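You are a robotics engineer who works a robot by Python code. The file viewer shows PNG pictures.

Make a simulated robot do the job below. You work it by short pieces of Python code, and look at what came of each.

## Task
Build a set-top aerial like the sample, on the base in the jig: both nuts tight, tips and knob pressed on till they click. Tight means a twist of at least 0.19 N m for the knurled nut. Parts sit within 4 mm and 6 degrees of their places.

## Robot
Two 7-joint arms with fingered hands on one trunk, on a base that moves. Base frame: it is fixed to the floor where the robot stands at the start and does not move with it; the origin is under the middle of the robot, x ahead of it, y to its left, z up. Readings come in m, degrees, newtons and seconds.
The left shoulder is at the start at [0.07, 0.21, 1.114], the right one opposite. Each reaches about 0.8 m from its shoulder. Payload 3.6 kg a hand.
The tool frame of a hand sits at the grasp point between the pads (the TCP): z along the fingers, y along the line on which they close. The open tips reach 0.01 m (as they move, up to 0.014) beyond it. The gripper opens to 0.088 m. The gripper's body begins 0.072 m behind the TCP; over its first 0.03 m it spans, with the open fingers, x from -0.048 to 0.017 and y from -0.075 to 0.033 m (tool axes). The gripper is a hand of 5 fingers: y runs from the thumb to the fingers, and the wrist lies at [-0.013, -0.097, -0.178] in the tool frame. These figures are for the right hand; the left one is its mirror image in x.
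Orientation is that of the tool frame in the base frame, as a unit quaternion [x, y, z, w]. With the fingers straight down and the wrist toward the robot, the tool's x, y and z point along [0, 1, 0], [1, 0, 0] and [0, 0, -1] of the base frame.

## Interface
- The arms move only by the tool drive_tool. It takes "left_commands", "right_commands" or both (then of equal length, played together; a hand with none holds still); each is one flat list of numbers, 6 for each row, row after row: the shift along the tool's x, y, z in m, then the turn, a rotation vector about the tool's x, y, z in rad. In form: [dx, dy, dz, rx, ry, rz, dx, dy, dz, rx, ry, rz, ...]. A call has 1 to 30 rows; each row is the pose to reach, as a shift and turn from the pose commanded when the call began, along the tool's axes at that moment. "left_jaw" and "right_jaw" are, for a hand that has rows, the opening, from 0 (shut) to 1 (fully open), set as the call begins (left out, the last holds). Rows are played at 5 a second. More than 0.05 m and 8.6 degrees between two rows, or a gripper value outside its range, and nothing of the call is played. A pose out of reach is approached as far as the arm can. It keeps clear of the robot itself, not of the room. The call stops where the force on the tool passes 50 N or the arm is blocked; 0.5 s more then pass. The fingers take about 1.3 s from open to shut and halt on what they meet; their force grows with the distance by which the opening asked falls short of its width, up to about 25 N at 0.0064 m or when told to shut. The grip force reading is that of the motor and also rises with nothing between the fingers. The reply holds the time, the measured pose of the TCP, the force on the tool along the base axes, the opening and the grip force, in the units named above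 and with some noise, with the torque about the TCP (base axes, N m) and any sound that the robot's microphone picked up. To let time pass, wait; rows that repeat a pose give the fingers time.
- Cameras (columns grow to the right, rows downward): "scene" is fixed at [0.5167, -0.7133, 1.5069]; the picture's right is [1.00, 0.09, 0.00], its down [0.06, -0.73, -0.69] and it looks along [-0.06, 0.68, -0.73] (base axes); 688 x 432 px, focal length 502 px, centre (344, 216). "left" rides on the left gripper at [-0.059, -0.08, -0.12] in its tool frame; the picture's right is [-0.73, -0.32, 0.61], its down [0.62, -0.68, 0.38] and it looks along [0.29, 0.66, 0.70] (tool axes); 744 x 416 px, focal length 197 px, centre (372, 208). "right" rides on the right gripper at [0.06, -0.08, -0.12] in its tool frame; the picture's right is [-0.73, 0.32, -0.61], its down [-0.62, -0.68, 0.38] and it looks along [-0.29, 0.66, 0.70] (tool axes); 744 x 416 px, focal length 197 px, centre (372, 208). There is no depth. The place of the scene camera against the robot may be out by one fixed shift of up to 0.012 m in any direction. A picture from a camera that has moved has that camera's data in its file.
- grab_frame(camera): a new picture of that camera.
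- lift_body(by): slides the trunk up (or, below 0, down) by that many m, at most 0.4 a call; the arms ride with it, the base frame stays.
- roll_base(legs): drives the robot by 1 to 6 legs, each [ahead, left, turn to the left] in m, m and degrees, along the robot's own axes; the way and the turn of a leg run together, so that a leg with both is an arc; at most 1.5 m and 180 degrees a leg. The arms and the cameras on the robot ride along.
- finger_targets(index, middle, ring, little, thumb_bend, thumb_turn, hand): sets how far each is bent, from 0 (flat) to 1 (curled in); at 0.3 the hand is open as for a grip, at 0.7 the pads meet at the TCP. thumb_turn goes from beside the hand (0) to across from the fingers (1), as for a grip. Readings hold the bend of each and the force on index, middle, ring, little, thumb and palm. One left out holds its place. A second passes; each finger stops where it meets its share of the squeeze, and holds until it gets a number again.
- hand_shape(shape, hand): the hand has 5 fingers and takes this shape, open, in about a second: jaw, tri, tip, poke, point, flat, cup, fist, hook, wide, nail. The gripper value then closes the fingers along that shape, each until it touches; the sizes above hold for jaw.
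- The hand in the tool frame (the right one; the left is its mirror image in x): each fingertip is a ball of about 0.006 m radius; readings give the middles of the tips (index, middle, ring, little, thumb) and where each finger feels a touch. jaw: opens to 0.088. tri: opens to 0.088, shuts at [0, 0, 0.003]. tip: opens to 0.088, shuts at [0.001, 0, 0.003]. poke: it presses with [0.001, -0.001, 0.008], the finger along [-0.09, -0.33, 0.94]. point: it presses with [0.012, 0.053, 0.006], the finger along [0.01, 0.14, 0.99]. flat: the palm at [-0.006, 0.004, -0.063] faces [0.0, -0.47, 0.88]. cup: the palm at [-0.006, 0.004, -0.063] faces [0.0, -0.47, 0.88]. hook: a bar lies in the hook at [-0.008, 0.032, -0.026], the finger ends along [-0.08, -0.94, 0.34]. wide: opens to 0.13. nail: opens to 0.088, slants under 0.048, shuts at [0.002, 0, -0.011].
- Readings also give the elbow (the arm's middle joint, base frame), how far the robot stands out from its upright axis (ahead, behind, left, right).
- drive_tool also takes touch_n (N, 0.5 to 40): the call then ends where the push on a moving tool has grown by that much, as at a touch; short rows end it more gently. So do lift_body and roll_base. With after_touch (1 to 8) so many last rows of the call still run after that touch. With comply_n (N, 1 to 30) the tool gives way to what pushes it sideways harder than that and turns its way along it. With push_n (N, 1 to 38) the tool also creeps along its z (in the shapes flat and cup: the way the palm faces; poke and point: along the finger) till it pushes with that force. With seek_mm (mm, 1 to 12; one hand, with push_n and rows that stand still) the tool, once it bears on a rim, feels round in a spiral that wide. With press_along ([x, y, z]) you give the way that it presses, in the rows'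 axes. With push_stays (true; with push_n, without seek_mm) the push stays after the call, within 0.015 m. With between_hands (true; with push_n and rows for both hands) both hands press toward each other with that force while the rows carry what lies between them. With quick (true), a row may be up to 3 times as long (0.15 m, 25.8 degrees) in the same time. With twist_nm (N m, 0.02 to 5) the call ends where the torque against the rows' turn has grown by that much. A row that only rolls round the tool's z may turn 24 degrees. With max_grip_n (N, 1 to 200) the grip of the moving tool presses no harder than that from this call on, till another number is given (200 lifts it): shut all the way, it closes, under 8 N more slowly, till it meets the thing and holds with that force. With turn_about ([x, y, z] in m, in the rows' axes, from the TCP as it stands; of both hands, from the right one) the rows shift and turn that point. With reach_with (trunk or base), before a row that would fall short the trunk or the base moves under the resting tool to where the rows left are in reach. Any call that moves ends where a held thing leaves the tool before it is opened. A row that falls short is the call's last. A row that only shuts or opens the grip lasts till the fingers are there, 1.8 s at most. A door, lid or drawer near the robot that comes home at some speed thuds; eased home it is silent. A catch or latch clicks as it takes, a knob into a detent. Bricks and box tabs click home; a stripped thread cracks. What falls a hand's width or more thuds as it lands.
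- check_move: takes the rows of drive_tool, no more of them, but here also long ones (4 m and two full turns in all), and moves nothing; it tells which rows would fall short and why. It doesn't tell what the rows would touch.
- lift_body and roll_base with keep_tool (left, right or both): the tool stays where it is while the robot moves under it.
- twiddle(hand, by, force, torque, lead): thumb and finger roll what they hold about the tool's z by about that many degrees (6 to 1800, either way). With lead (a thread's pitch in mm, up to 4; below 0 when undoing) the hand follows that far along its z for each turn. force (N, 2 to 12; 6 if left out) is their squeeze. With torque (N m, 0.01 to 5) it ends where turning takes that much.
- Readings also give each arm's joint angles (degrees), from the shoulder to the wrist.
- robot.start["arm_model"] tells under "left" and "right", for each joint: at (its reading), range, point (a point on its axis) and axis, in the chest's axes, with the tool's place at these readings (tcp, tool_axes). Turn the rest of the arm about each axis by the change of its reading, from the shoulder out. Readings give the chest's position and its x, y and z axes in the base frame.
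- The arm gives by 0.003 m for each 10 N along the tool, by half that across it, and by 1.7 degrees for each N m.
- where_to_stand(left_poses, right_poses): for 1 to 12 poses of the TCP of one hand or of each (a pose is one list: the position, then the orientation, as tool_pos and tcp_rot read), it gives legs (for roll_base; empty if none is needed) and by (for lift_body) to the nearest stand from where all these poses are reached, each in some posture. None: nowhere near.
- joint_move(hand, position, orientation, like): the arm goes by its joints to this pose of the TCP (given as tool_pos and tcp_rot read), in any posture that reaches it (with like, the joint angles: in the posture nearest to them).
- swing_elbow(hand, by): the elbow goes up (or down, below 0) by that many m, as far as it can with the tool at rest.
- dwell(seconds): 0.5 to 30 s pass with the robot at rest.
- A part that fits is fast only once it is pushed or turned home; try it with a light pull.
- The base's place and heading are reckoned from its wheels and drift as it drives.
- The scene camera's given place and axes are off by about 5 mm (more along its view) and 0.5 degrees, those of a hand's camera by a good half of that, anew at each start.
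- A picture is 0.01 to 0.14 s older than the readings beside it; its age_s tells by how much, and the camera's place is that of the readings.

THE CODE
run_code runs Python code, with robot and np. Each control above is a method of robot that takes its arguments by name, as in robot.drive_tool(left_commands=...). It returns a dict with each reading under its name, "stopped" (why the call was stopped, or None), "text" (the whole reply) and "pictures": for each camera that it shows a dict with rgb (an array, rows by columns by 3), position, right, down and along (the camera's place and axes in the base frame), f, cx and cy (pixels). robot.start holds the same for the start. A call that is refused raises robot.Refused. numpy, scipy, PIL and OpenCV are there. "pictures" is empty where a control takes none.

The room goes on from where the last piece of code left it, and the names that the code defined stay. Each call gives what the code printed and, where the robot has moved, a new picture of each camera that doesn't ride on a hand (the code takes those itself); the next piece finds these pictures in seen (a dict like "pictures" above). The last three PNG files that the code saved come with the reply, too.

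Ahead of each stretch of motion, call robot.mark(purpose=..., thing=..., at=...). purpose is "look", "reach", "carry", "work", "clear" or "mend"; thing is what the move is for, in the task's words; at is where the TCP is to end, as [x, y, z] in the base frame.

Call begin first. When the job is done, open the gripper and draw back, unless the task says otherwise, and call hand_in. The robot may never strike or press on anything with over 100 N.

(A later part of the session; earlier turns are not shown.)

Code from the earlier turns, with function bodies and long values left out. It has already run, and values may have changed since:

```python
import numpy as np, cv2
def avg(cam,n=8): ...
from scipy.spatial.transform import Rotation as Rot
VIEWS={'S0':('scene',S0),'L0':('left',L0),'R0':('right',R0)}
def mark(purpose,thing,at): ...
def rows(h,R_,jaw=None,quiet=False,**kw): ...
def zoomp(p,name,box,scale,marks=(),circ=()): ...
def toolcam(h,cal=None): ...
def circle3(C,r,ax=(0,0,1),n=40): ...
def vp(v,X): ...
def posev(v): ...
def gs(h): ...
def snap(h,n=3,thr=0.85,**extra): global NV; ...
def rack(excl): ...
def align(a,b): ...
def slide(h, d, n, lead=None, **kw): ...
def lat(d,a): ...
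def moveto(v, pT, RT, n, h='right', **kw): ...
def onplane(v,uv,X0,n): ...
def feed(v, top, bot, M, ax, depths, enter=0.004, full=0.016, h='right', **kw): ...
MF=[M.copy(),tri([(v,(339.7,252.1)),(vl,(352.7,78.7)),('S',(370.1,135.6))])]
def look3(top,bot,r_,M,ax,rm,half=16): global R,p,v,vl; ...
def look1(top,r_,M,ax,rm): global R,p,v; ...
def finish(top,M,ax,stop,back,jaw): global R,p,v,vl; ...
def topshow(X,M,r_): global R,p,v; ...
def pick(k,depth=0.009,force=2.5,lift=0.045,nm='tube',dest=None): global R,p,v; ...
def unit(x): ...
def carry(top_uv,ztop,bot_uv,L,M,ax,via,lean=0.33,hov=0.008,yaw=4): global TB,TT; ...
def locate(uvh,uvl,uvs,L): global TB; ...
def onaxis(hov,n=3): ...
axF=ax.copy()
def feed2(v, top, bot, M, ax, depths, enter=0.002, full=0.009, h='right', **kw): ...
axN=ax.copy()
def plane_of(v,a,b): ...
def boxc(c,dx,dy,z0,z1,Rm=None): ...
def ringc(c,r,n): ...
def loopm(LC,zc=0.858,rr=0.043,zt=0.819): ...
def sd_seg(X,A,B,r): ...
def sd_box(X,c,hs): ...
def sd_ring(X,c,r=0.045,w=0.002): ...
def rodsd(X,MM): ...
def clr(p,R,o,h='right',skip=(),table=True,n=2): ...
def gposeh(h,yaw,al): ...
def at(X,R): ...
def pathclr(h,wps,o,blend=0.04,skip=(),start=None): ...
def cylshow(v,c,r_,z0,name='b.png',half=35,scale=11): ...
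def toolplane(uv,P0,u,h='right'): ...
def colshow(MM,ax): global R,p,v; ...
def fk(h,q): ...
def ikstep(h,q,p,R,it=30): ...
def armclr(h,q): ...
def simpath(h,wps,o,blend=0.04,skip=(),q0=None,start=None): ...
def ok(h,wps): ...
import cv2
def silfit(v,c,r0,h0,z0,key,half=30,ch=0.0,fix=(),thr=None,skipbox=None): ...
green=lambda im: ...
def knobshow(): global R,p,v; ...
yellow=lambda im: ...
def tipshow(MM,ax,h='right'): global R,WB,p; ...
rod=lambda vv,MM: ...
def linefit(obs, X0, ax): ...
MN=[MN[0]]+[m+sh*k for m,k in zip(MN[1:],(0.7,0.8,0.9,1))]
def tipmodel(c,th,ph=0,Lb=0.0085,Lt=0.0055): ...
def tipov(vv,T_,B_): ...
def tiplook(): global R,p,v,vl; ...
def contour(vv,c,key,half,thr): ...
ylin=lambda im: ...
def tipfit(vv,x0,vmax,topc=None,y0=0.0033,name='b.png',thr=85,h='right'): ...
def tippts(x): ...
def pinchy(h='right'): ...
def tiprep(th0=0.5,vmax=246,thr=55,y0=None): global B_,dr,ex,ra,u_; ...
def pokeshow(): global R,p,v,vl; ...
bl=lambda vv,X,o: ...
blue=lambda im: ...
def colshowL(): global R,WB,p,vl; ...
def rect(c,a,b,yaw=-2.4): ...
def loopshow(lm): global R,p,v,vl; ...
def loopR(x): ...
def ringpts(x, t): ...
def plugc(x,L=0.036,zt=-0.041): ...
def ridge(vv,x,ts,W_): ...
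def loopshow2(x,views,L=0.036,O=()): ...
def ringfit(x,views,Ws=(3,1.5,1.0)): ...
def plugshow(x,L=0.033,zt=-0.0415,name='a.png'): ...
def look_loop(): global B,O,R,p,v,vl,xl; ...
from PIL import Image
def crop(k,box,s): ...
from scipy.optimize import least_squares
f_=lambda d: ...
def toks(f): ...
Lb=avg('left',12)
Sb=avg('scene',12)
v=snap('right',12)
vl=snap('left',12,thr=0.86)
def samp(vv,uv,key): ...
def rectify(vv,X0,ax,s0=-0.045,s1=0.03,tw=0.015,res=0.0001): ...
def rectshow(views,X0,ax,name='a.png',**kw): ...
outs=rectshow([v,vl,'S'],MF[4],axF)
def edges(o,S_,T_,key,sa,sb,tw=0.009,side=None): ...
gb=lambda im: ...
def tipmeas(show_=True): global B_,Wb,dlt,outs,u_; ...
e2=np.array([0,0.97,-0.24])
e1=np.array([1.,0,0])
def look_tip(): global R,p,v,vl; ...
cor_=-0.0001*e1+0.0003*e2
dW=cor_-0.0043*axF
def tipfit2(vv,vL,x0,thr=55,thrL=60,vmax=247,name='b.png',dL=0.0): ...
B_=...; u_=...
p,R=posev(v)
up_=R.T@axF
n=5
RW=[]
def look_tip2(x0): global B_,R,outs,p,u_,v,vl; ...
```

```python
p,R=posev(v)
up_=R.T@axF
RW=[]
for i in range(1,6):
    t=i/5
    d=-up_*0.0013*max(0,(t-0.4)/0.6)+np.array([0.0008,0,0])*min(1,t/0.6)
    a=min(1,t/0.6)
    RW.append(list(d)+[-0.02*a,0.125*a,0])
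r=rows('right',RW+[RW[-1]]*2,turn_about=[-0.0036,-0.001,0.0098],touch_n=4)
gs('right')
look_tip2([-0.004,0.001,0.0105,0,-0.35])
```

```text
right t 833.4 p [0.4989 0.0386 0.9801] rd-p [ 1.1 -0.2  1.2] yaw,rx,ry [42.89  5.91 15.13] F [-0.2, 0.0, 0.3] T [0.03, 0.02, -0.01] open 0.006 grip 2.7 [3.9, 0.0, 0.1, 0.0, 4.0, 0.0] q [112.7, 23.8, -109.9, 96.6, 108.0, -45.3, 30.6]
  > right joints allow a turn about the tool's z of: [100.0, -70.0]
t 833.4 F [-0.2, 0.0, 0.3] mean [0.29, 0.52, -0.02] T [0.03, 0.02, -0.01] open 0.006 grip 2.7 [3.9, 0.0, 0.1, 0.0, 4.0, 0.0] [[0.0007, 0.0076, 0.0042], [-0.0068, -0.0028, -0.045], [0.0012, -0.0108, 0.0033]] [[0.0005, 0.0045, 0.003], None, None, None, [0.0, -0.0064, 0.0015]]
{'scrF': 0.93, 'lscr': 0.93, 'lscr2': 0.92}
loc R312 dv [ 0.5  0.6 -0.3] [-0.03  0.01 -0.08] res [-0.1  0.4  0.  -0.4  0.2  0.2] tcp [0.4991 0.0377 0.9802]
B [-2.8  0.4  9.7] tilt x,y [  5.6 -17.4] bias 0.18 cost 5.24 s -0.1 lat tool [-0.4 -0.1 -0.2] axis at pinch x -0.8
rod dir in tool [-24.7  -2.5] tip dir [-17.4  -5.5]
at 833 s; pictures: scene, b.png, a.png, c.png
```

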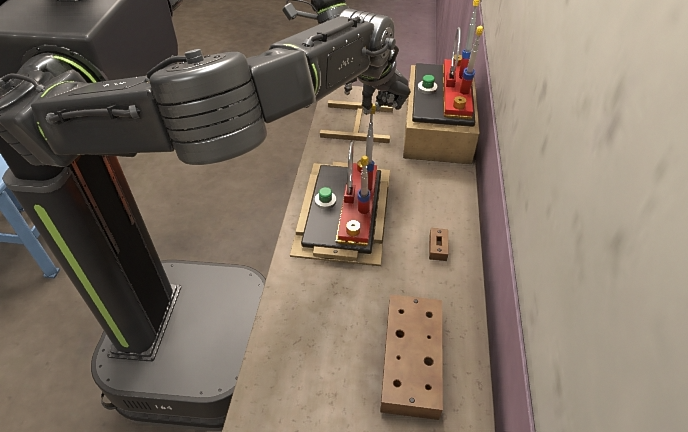

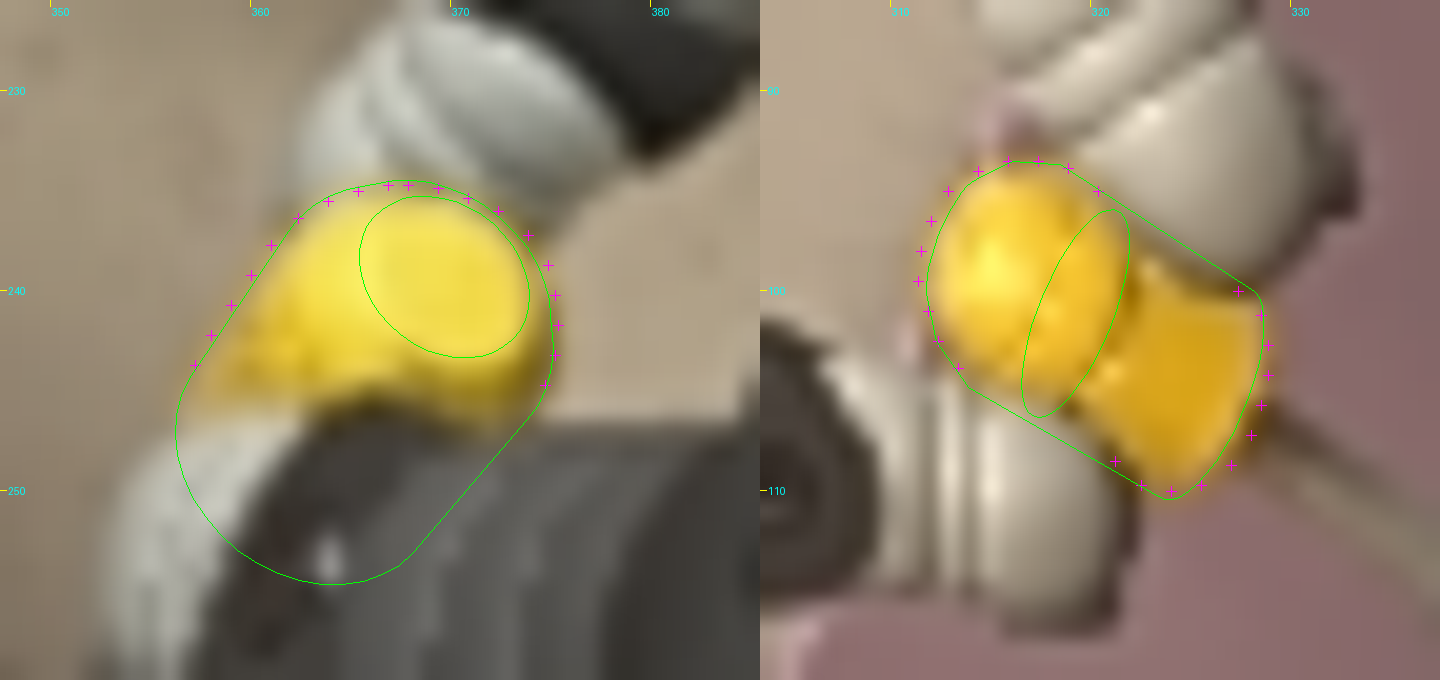

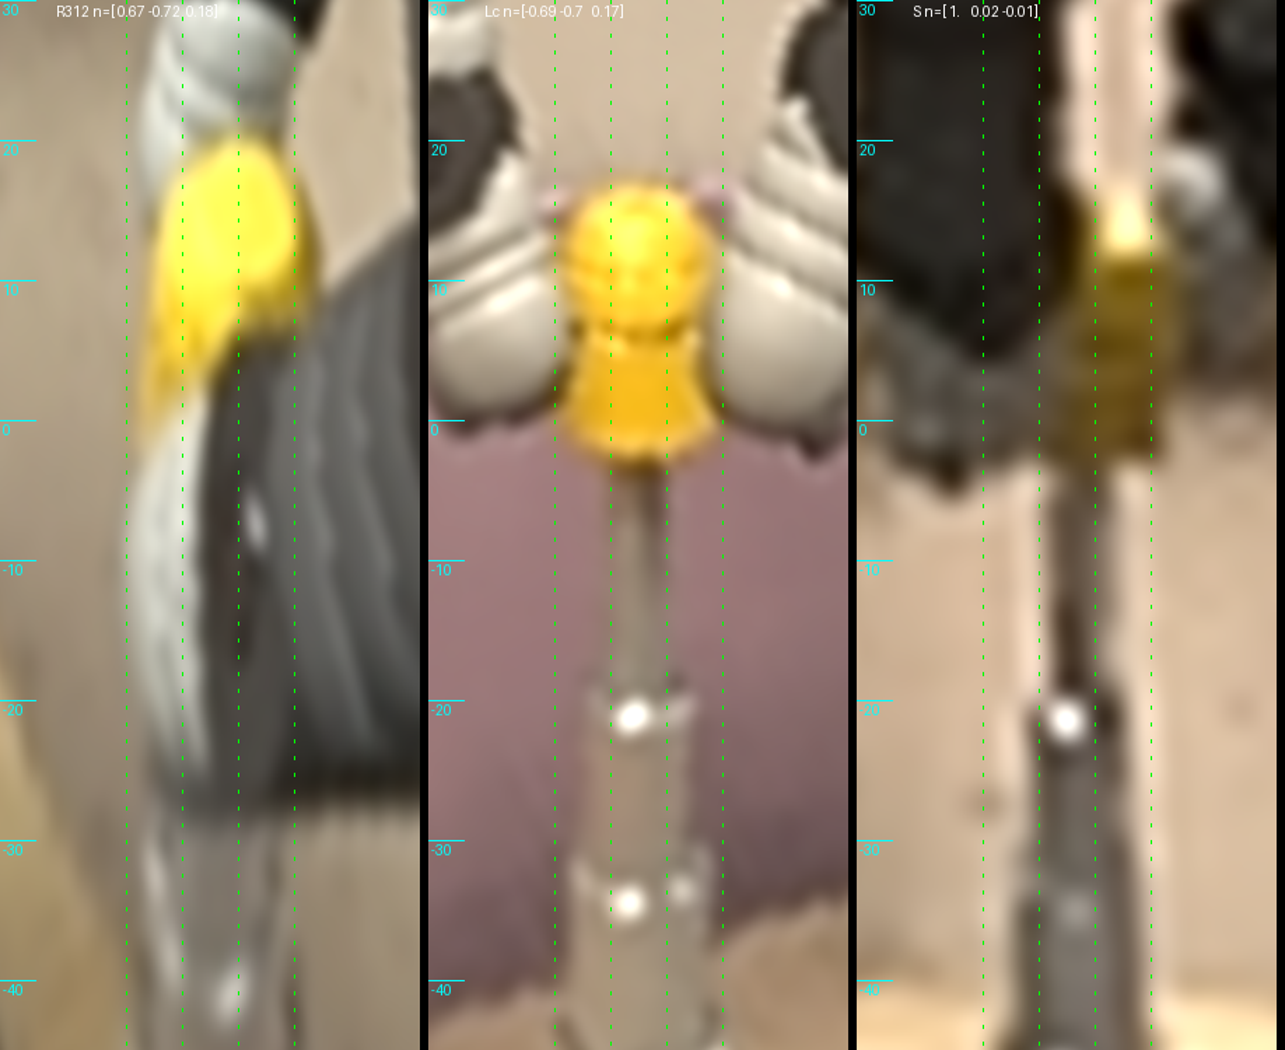

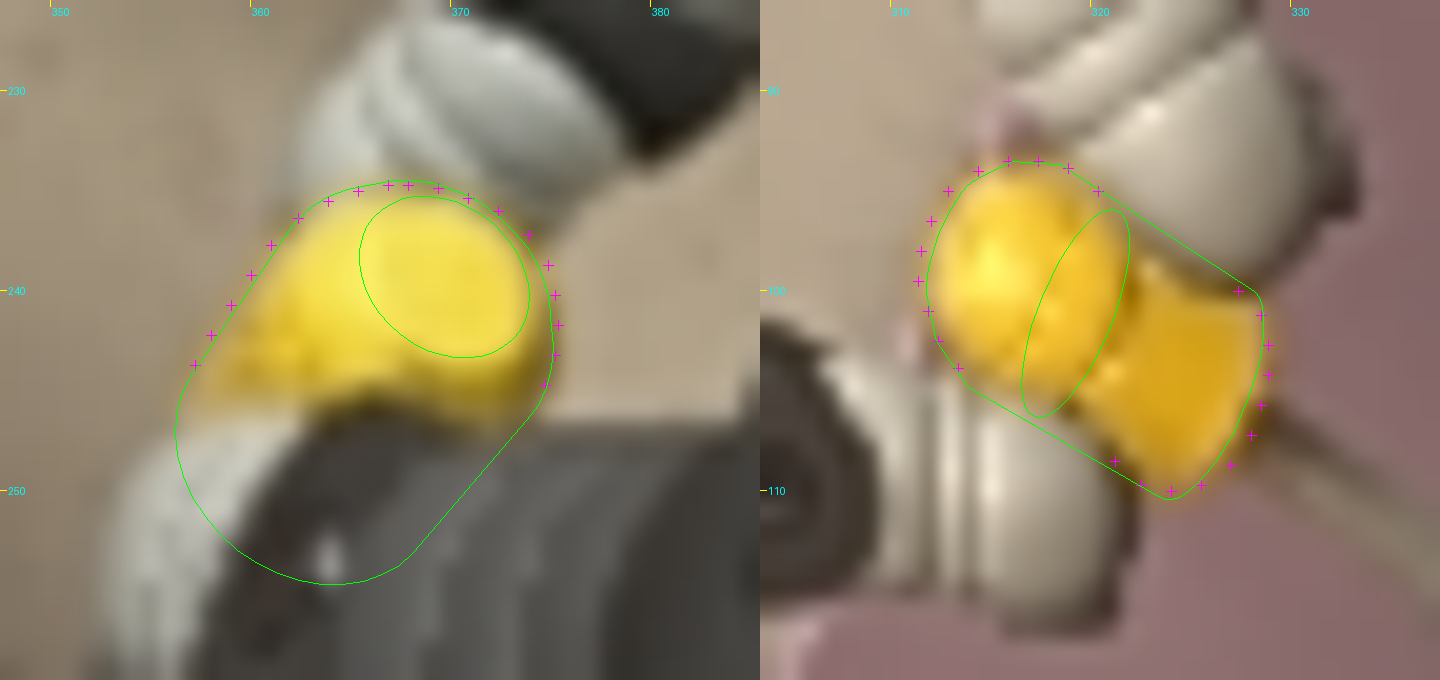

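```python
tipfit2('R306','L307',[-0.002,0.001,0.011,0,-0.15],vmax=245.5,name='a.png')
oL,S_,T_,nL=rectify('L307',MF[4],axF)
k=abs(T_)<0.001
for s in np.arange(0.004,-0.004,-0.0005):
    i=np.argmin(abs(S_-s)); print(round(s*1000,1),np.round(oL[i,k].mean(0)))
Lb_=dict(Lb,dv=VIEWS['L307'][1]['dv']); VIEWS['Lb']=('left',Lb_); VIEWS['Sb']=('scene',Sb)
outs=rectshow(['Lb','L307','Sb'],MF[4],axF,name='c.png')
```

```text
B [-1.9  0.9 10.6] tilt x,y [ 0.3 -9.4] bias -0.07 cost 5.88 s 8.6 lat tool [-0.1 -0.3 -0. ] axis at pinch x -0.7
4.0 [141. 108. 102.]
3.5 [141. 109. 107.]
3.0 [140. 110. 110.]
2.5 [139. 111. 110.]
2.0 [132. 106. 104.]
1.5 [121.  99.  96.]
1.0 [126. 106. 102.]
0.5 [163. 147. 140.]
0.0 [212. 200. 192.]
-0.5 [229. 218. 209.]
-1.0 [197. 185. 175.]
-1.5 [149. 134. 124.]
-2.0 [120. 102.  91.]
-2.5 [114.  95.  84.]
-3.0 [119.  99.  88.]
-3.5 [125. 105.  92.]
at 833 s; pictures: b.png, a.png, c.png
```

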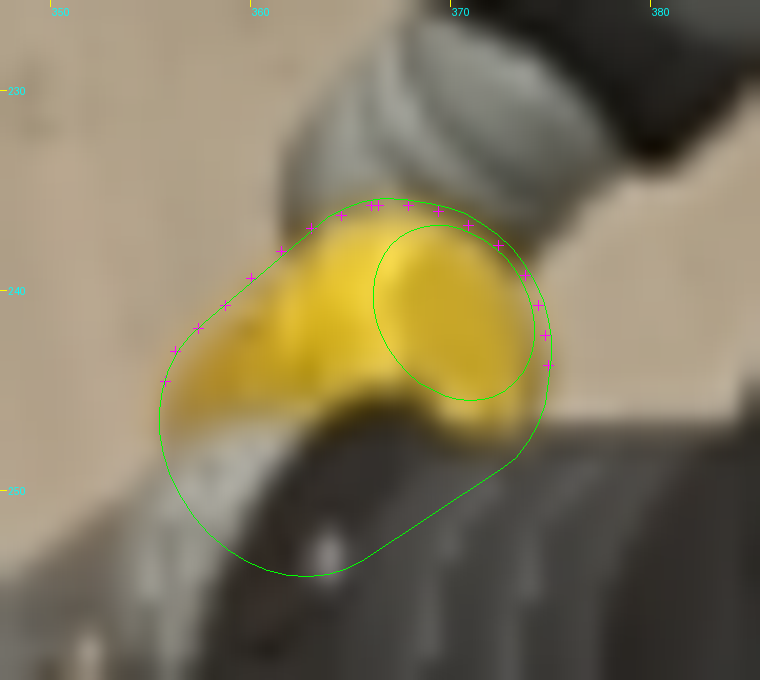

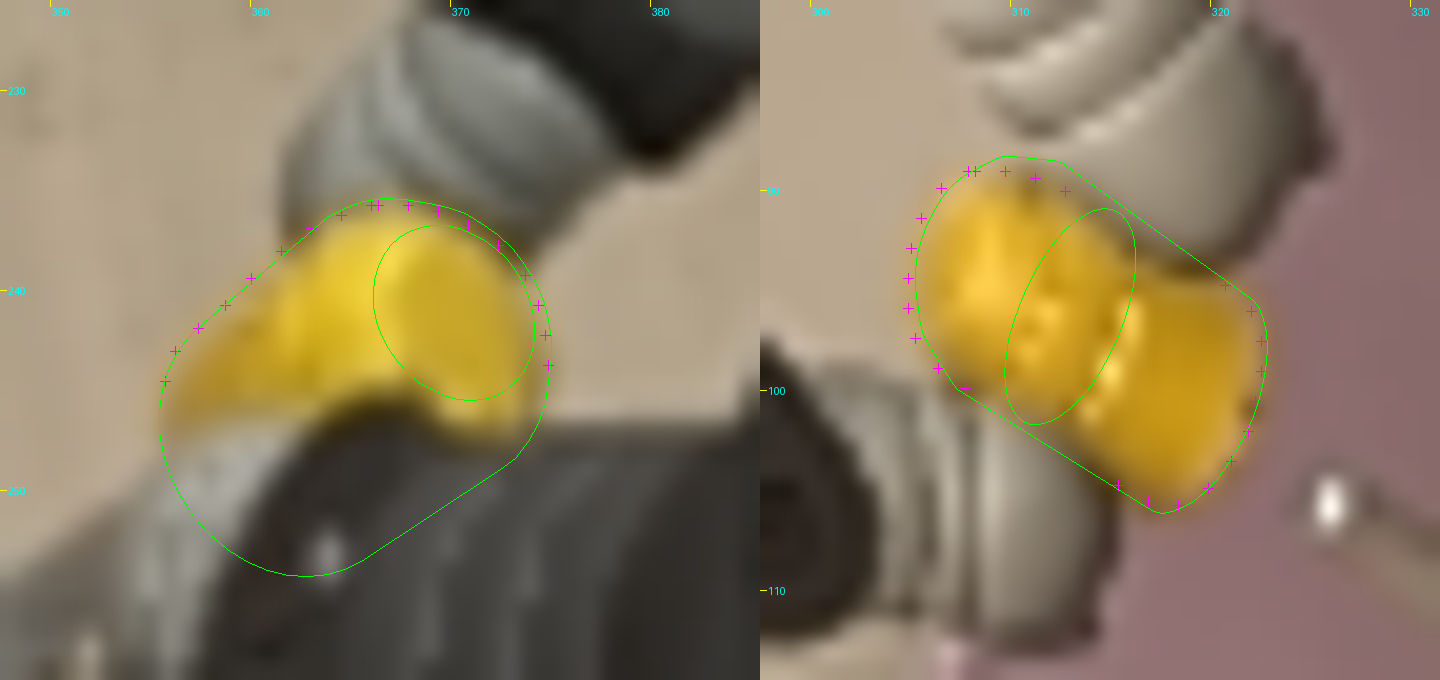

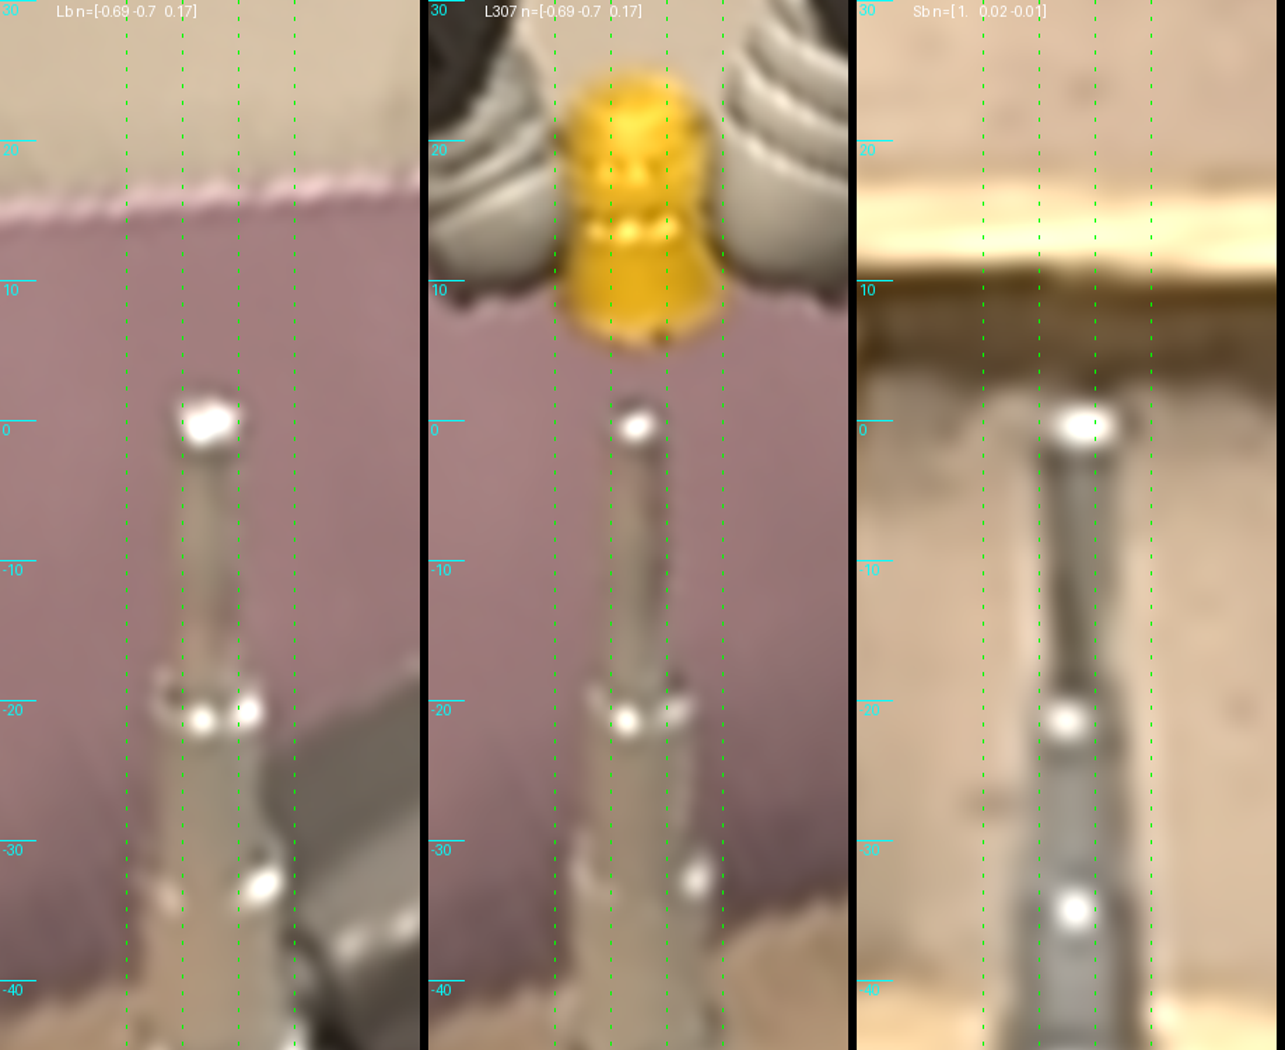

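```python
keys=list(VIEWS.keys())
sel=[]
for k in keys:
    c_,vv=VIEWS[k]
    if k[0]=='R' and k[1:].isdigit() and int(k[1:])>200:
        pp_,RR_=posev(k)
        if np.linalg.norm(pp_-MN[4])<0.05: sel.append(k); print(k,np.round(pp_,4),round((pp_-MN[4])@axN*1000,1),end=' | ')
print()
print([k for k in keys if k[0]=='L' and k[1:].isdigit() and 200<int(k[1:])<280])
```

```text
R201 [ 0.4937 -0.0827  0.9253] -46.1 | R216 [ 0.4921 -0.0979  0.9909] 21.3 | R217 [ 0.4921 -0.0979  0.991 ] 21.3 | R219 [ 0.4915 -0.0974  0.9823] 12.8 | R220 [ 0.4929 -0.0968  0.9753] 5.8 | R222 [ 0.4929 -0.0968  0.9753] 5.7 | R224 [ 0.4918 -0.0946  0.9766] 6.6 | R226 [ 0.4905 -0.0919  0.9785] 7.9 | R228 [ 0.4895 -0.0891  0.9795] 8.2 | R230 [ 0.4904 -0.0873  0.977 ] 5.5 | R232 [ 0.4912 -0.0909  0.9742] 3.5 | R234 [ 0.4913 -0.0919  0.9753] 4.8 | R236 [ 0.4904 -0.0903  0.9745] 3.6 | R238 [ 0.4905 -0.0902  0.9762] 5.3 | R240 [ 0.4919 -0.0935  0.9742] 4.0 | R242 [ 0.4918 -0.0935  0.9738] 3.7 | R244 [ 0.4912 -0.0964  0.9799] 10.2 | R245 [ 0.4928 -0.0956  0.9807] 10.8 | R247 [ 0.4926 -0.0947  0.9811] 11.0 | R249 [ 0.4929 -0.0918  0.9814] 10.7 | R251 [ 0.4912 -0.0878  0.9808] 9.2 | R253 [ 0.4904 -0.0857  0.9806] 8.5 | R255 [ 0.4907 -0.0863  0.9792] 7.4 | R257 [ 0.4907 -0.0854  0.9763] 4.3 | R259 [ 0.4927 -0.0983  1.0001] 30.3 | R261 [ 0.4926 -0.0985  0.9997] 30.0 | R262 [ 0.4887 -0.0964  0.9928] 22.8 | R264 [ 0.4913 -0.0956  0.9916] 21.4 | R266 [ 0.4911 -0.0946  0.9863] 16.0 | R268 [ 0.491  -0.0947  0.9843] 14.1 | 
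['L218', 'L221', 'L223', 'L225', 'L227', 'L229', 'L231', 'L233', 'L235', 'L237', 'L239', 'L241', 'L243', 'L246', 'L248', 'L250', 'L252', 'L254', 'L256', 'L258', 'L260', 'L263', 'L265', 'L267', 'L269', 'L271', 'L272', 'L273', 'L274', 'L275', 'L276', 'L277', 'L278', 'L279']
at 833 s; pictures: none, as the robot has not moved
```

```python
outs=rectshow(['L218','L241','L243','L246'],MN[4],axN,name='a.png')
outs=rectshow(['L256','L258','L260','L269'],MN[4],axN,name='b.png')
outs=rectshow(['R217','R242','R244','R259'],MN[4],axN,name='c.png')
```

```text
at 833 s; pictures: a.png, b.png, c.png
```

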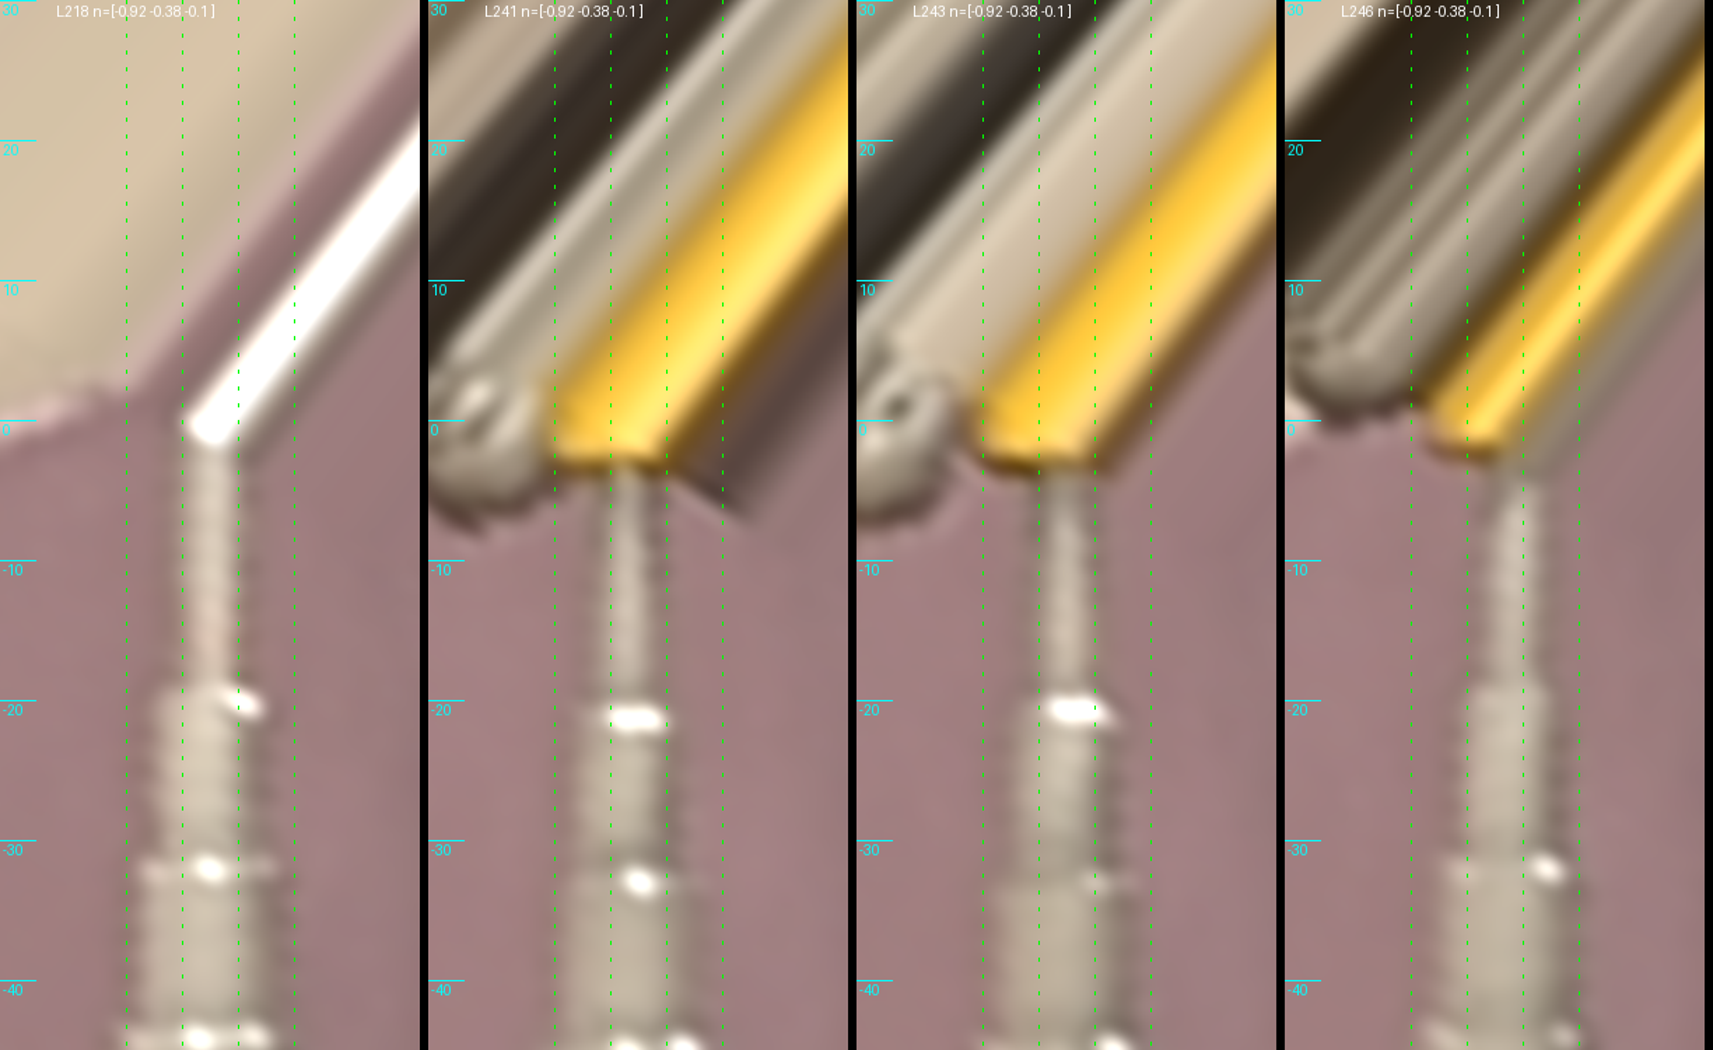

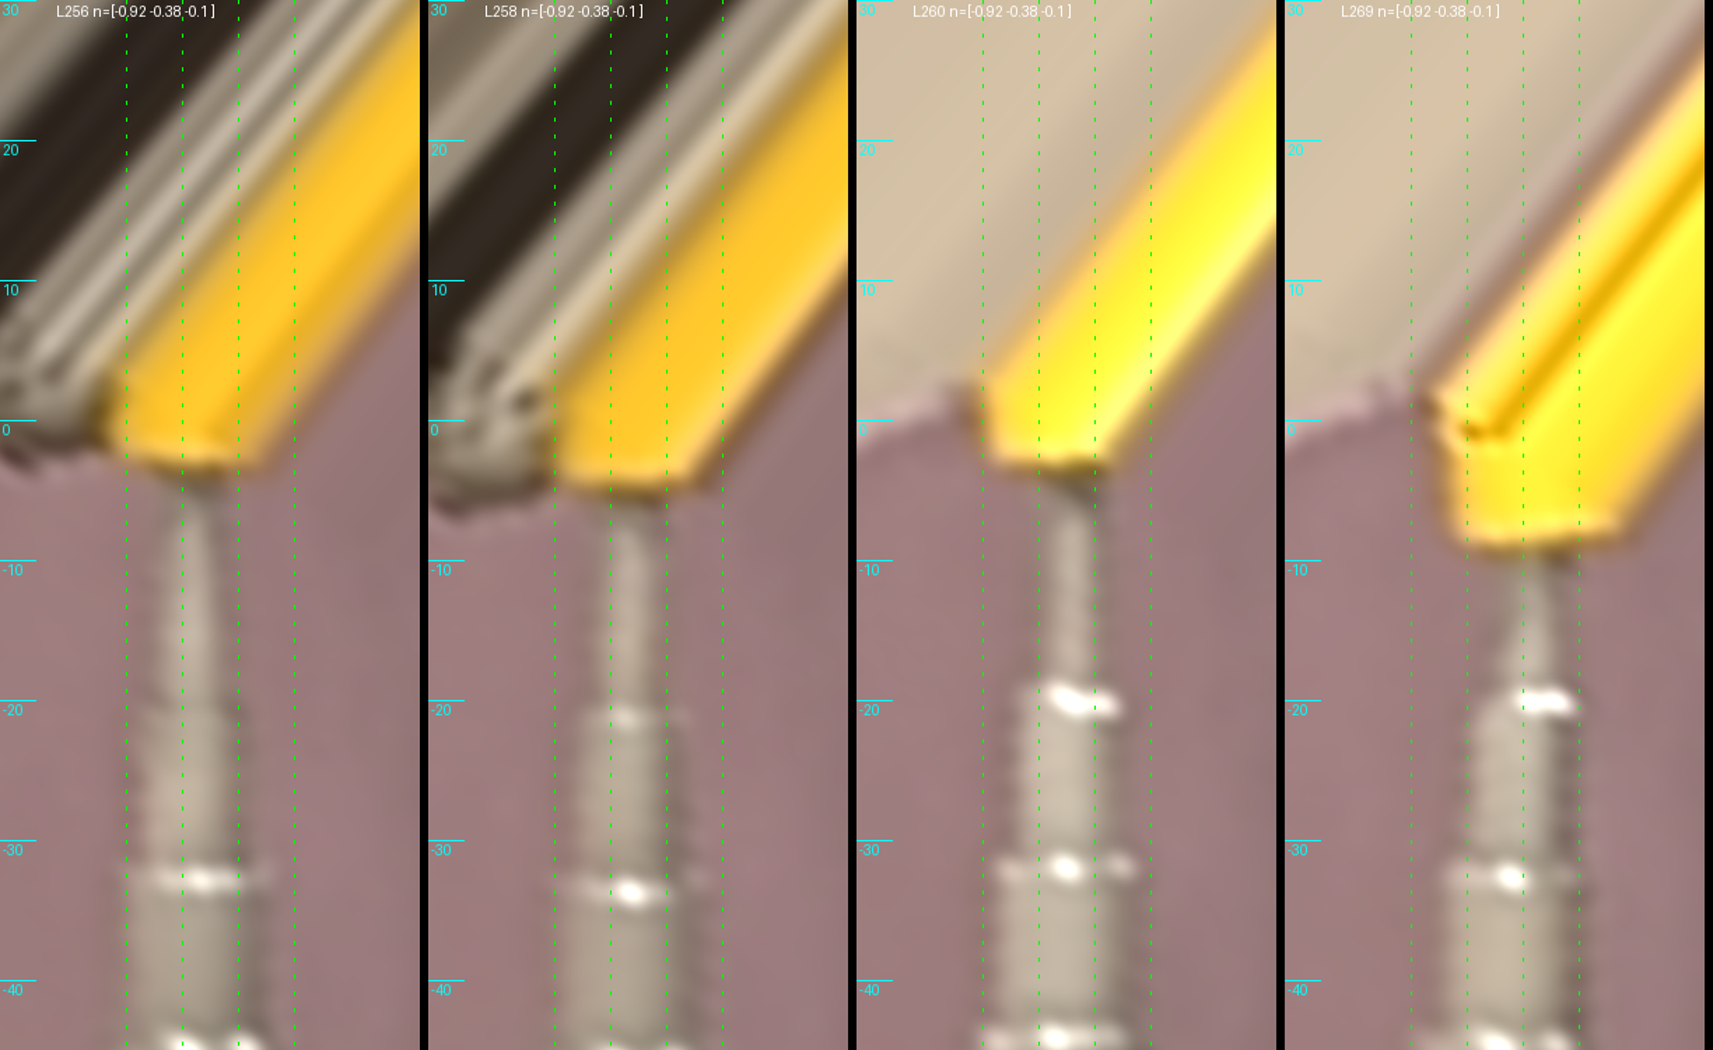

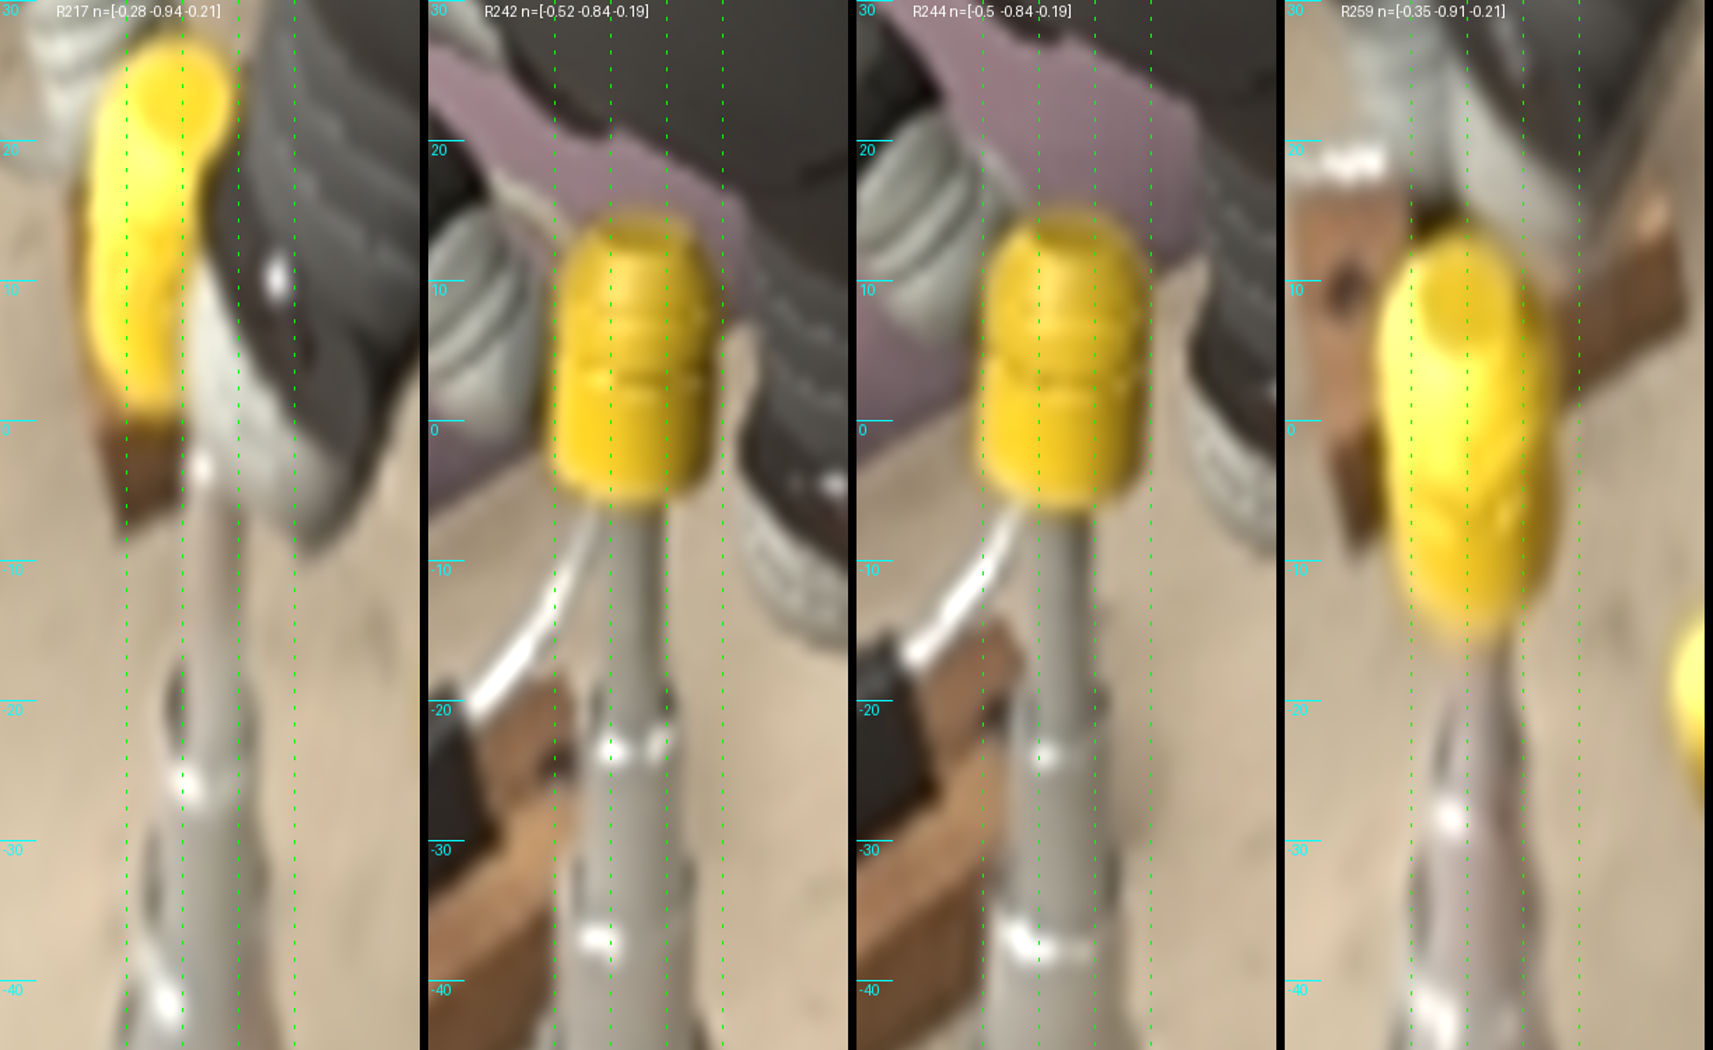

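```python
p,R=posev(v)
B_,u_=tipfit2(v,vl,[-0.003,0.0005,0.0097,0.09,-0.3],vmax=245.5)
uw=R@u_; ut_=unit(np.array([0,-np.sin(np.radians(3)),-np.cos(np.radians(3))]))
rv=R.T@Rot.from_matrix(align(uw,ut_)).as_rotvec(); print(np.degrees(rv))
up_=R.T@axF; sh_=R.T@(0.0002*e1-0.0015*e2)
RW=[]
for i in range(1,6):
    t=i/5; a=max(0,(t-0.2)/0.8)
    RW.append(list(up_*0.0012*min(1,t/0.4)+sh_*a)+list(rv*a))
mark('mend','second tip',p+R@np.array(RW[-1][:3]))
r=rows('right',RW+[RW[-1]]*2,turn_about=[-0.0025,-0.0012,0.0097],touch_n=4)
gs('right')
def look_tip3(x0=None):
    global v,vl,p,R,B_,u_,outs,Wb
    if x0 is None: x0=list(B_)+[-np.arcsin(u_[1]),np.arcsin(u_[0])]
    v=snap('right',12); p,R=posev(v)
    vl='Lc%s'%v; VIEWS[vl]=('left',dict(avg('left',12),dv=VIEWS['L307'][1]['dv']))
    VIEWS['S']=('scene',avg('scene',12)); VIEWS['S'+v]=VIEWS['S']
    B_,u_=tipfit2(v,vl,x0,vmax=245.5,name='c.png')
    Wb=p+R@B_; uw=R@u_
    print('bottom e1,e2,s',np.round(np.array([e1,e2,axF])@(Wb-MF[4])*1000,1),'tilt toward e1,e2',np.round(np.degrees(np.arcsin([uw@e1,uw@e2])),1))
    outs=rectshow([v,vl,'S'],MF[4],axF)
    import os; os.remove('b.png')
look_tip3()
```

```text
B [-2.8  0.4  9.7] tilt x,y [  5.6 -17.4] bias 0.18 cost 5.24 s -0.1 lat tool [-0.4 -0.1 -0.2] axis at pinch x -0.8
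[-10.1326   0.6759  -3.1139]
right t 835.0 p [0.4987 0.0367 0.9807] rd-p [-0.6 -1.2  1.5] yaw,rx,ry [45.15 13.13  7.93] F [-0.2, 0.1, -0.3] T [-0.02, 0.0, -0.03] open 0.0059 grip 2.6 [4.0, 0.0, 0.1, 0.1, 3.9, 0.1] q [113.8, 29.1, -113.0, 105.1, 97.2, -32.4, 37.0]
  > right joints allow a turn about the tool's z of: [120.0, -80.0]
t 835.0 F [-0.2, 0.1, -0.3] mean [0.06, 0.11, 0.3] T [-0.02, 0.0, -0.03] open 0.0059 grip 2.6 [4.0, 0.0, 0.1, 0.1, 3.9, 0.1] [[0.0007, 0.0076, 0.0042], [-0.0068, -0.0028, -0.045], [0.0007, -0.0096, 0.0029]] [[0.0006, 0.0063, 0.0028], None, None, None, [0.0002, -0.0057, 0.001]]
{'scrF': 0.94, 'lscr': 0.93, 'lscr2': 0.93}
loc R313 dv [-0.   1.4 -1.1] [-0.12  0.01  0.02] res [-0.1 -0.  -0.2 -0.   0.3  0.4] tcp [0.4978 0.0348 0.9805]
B [-2.4  1.4  9.5] tilt x,y [ -0.1 -13.4] bias 0.15 cost 5.28 s 0.4 lat tool [-1.3 -0.3 -0.7] axis at pinch x -0.9
bottom e1,e2,s [ 0.7 -1.3  0.4] tilt toward e1,e2 [ 1.6 17.4]
at 835 s; pictures: scene, c.png, a.png
```

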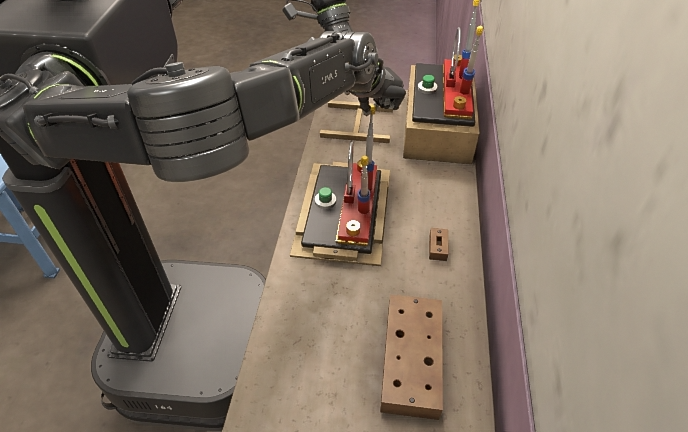

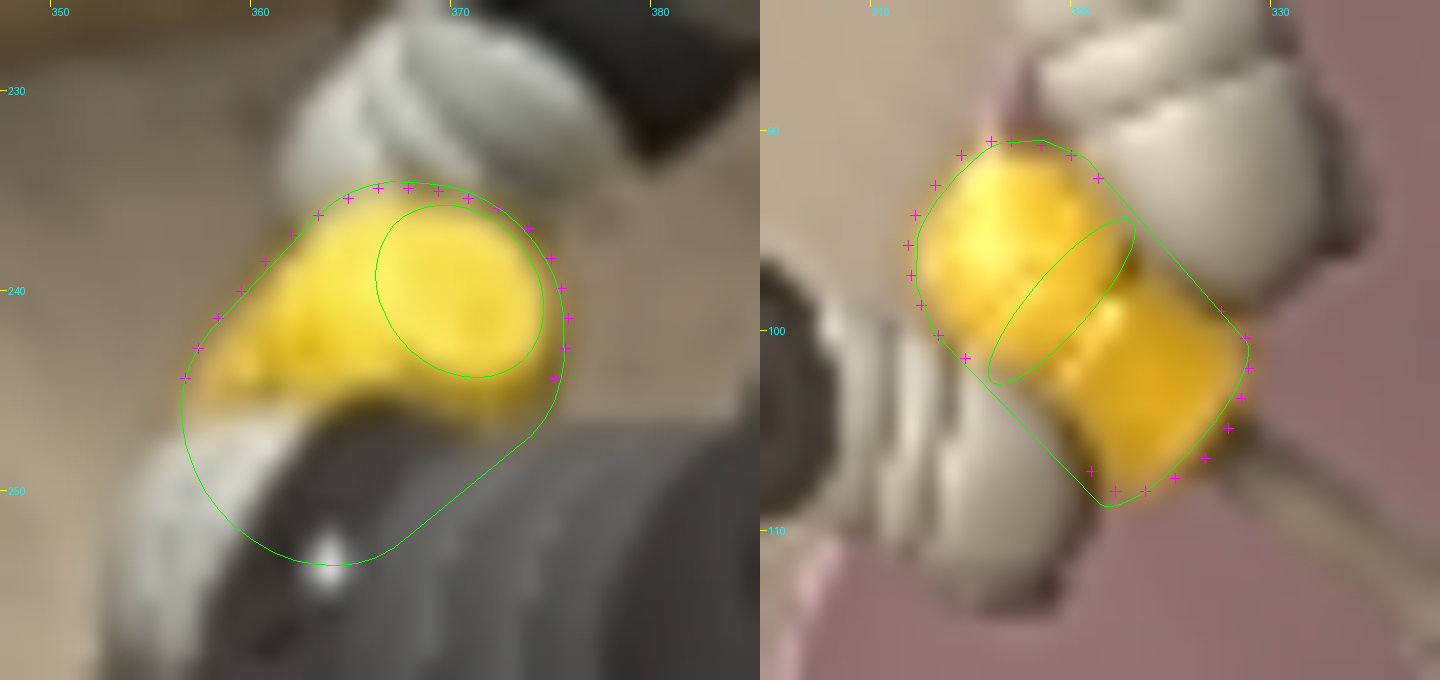

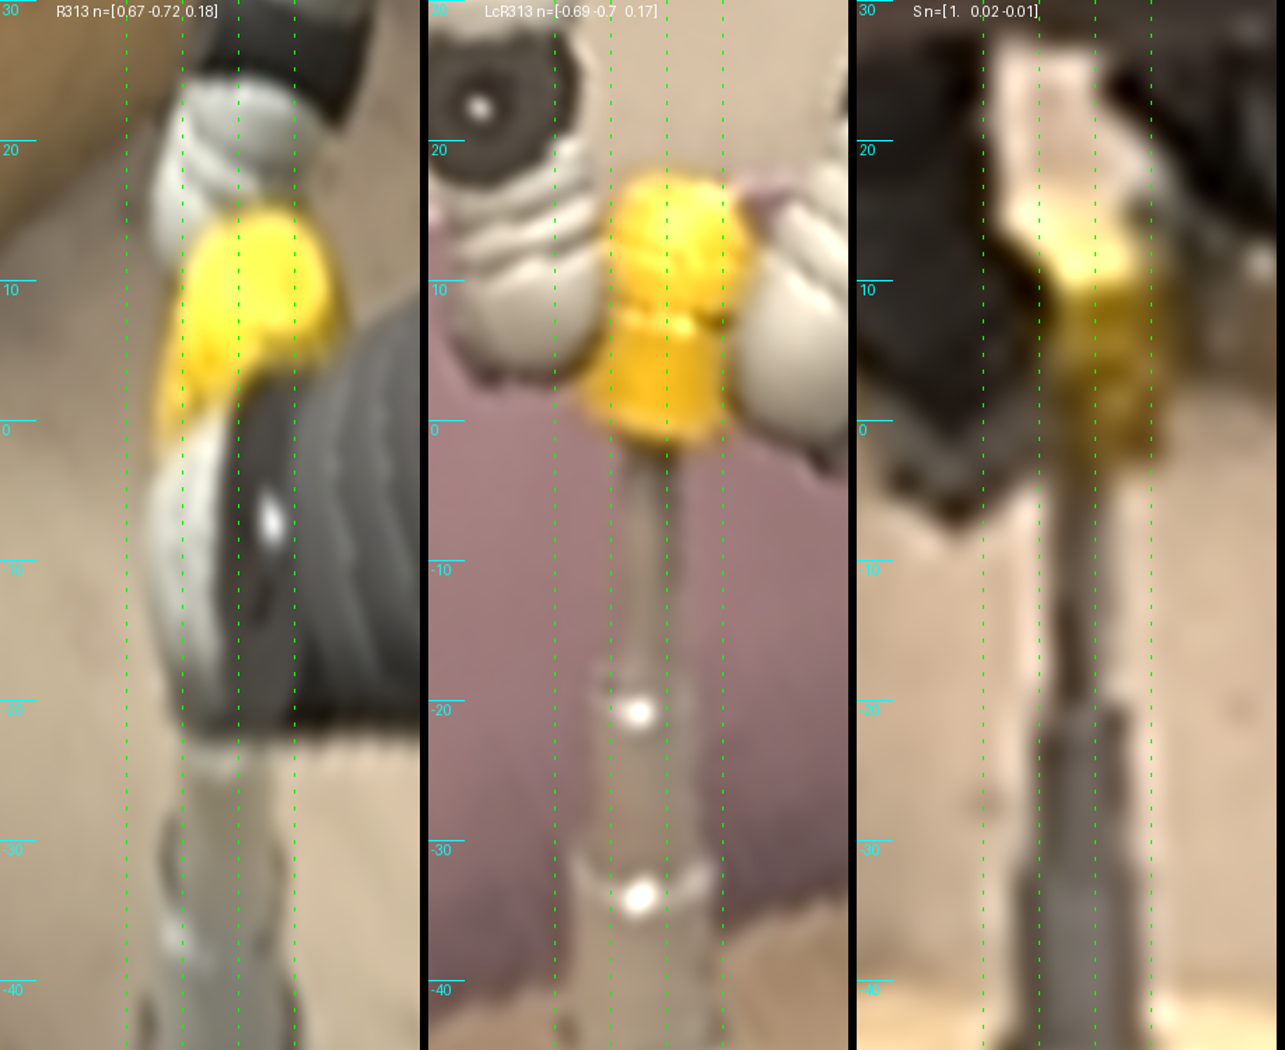

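```python
p,R=posev(v)
RW=[]
for i in range(1,7):
    t=i/6
    dW=e2*0.0031*t-0.0002*e1*t-axF*(0.0006*min(1,2*t)+0.0008*max(0,(t-0.6)/0.4))
    RW.append(list(R.T@dW)+[0,0,0])
r=rows('right',RW+[RW[-1]]*2,touch_n=3.5)
gs('right')
look_tip3()
```

```text
right t 836.8 p [0.4966 0.0385 0.9786] rd-p [0.5 1.2 1.8] yaw,rx,ry [45.05 13.12  7.99] F [-0.5, -0.6, 1.6] T [-0.01, -0.04, 0.01] open 0.006 grip 3.0 [3.8, 0.1, 0.0, 0.0, 4.1, 0.1] q [113.6, 28.5, -113.2, 105.0, 96.6, -32.2, 37.9]
  > right joints allow a turn about the tool's z of: [120.0, -80.0]
t 836.8 F [-0.5, -0.6, 1.6] mean [0.22, 0.18, 1.59] T [-0.01, -0.04, 0.01] open 0.006 grip 3.0 [3.8, 0.1, 0.0, 0.0, 4.1, 0.1] [[0.0007, 0.0076, 0.0042], [-0.0068, -0.0028, -0.045], [0.0007, -0.0096, 0.0029]] [[0.0006, 0.0048, 0.0029], None, None, None, [0.0014, -0.006, 0.0022]]
{'scrF': 0.96, 'lscr': 0.94, 'lscr2': 0.94}
loc R314 dv [0.3 0.5 0. ] [-0.02  0.01 -0.02] res [ 0.   0.1 -0.1 -0.3  0.2  0.3] tcp [0.4969 0.0379 0.9785]
B [-3.2  1.9  8.3] tilt x,y [ -3.3 -24.5] bias 0.12 cost 3.88 s 0.0 lat tool [0.3 1.6 0.5] axis at pinch x -1.0
bottom e1,e2,s [0.9 1.4 0. ] tilt toward e1,e2 [11.5 11.3]
at 837 s; pictures: scene, c.png, a.png
```

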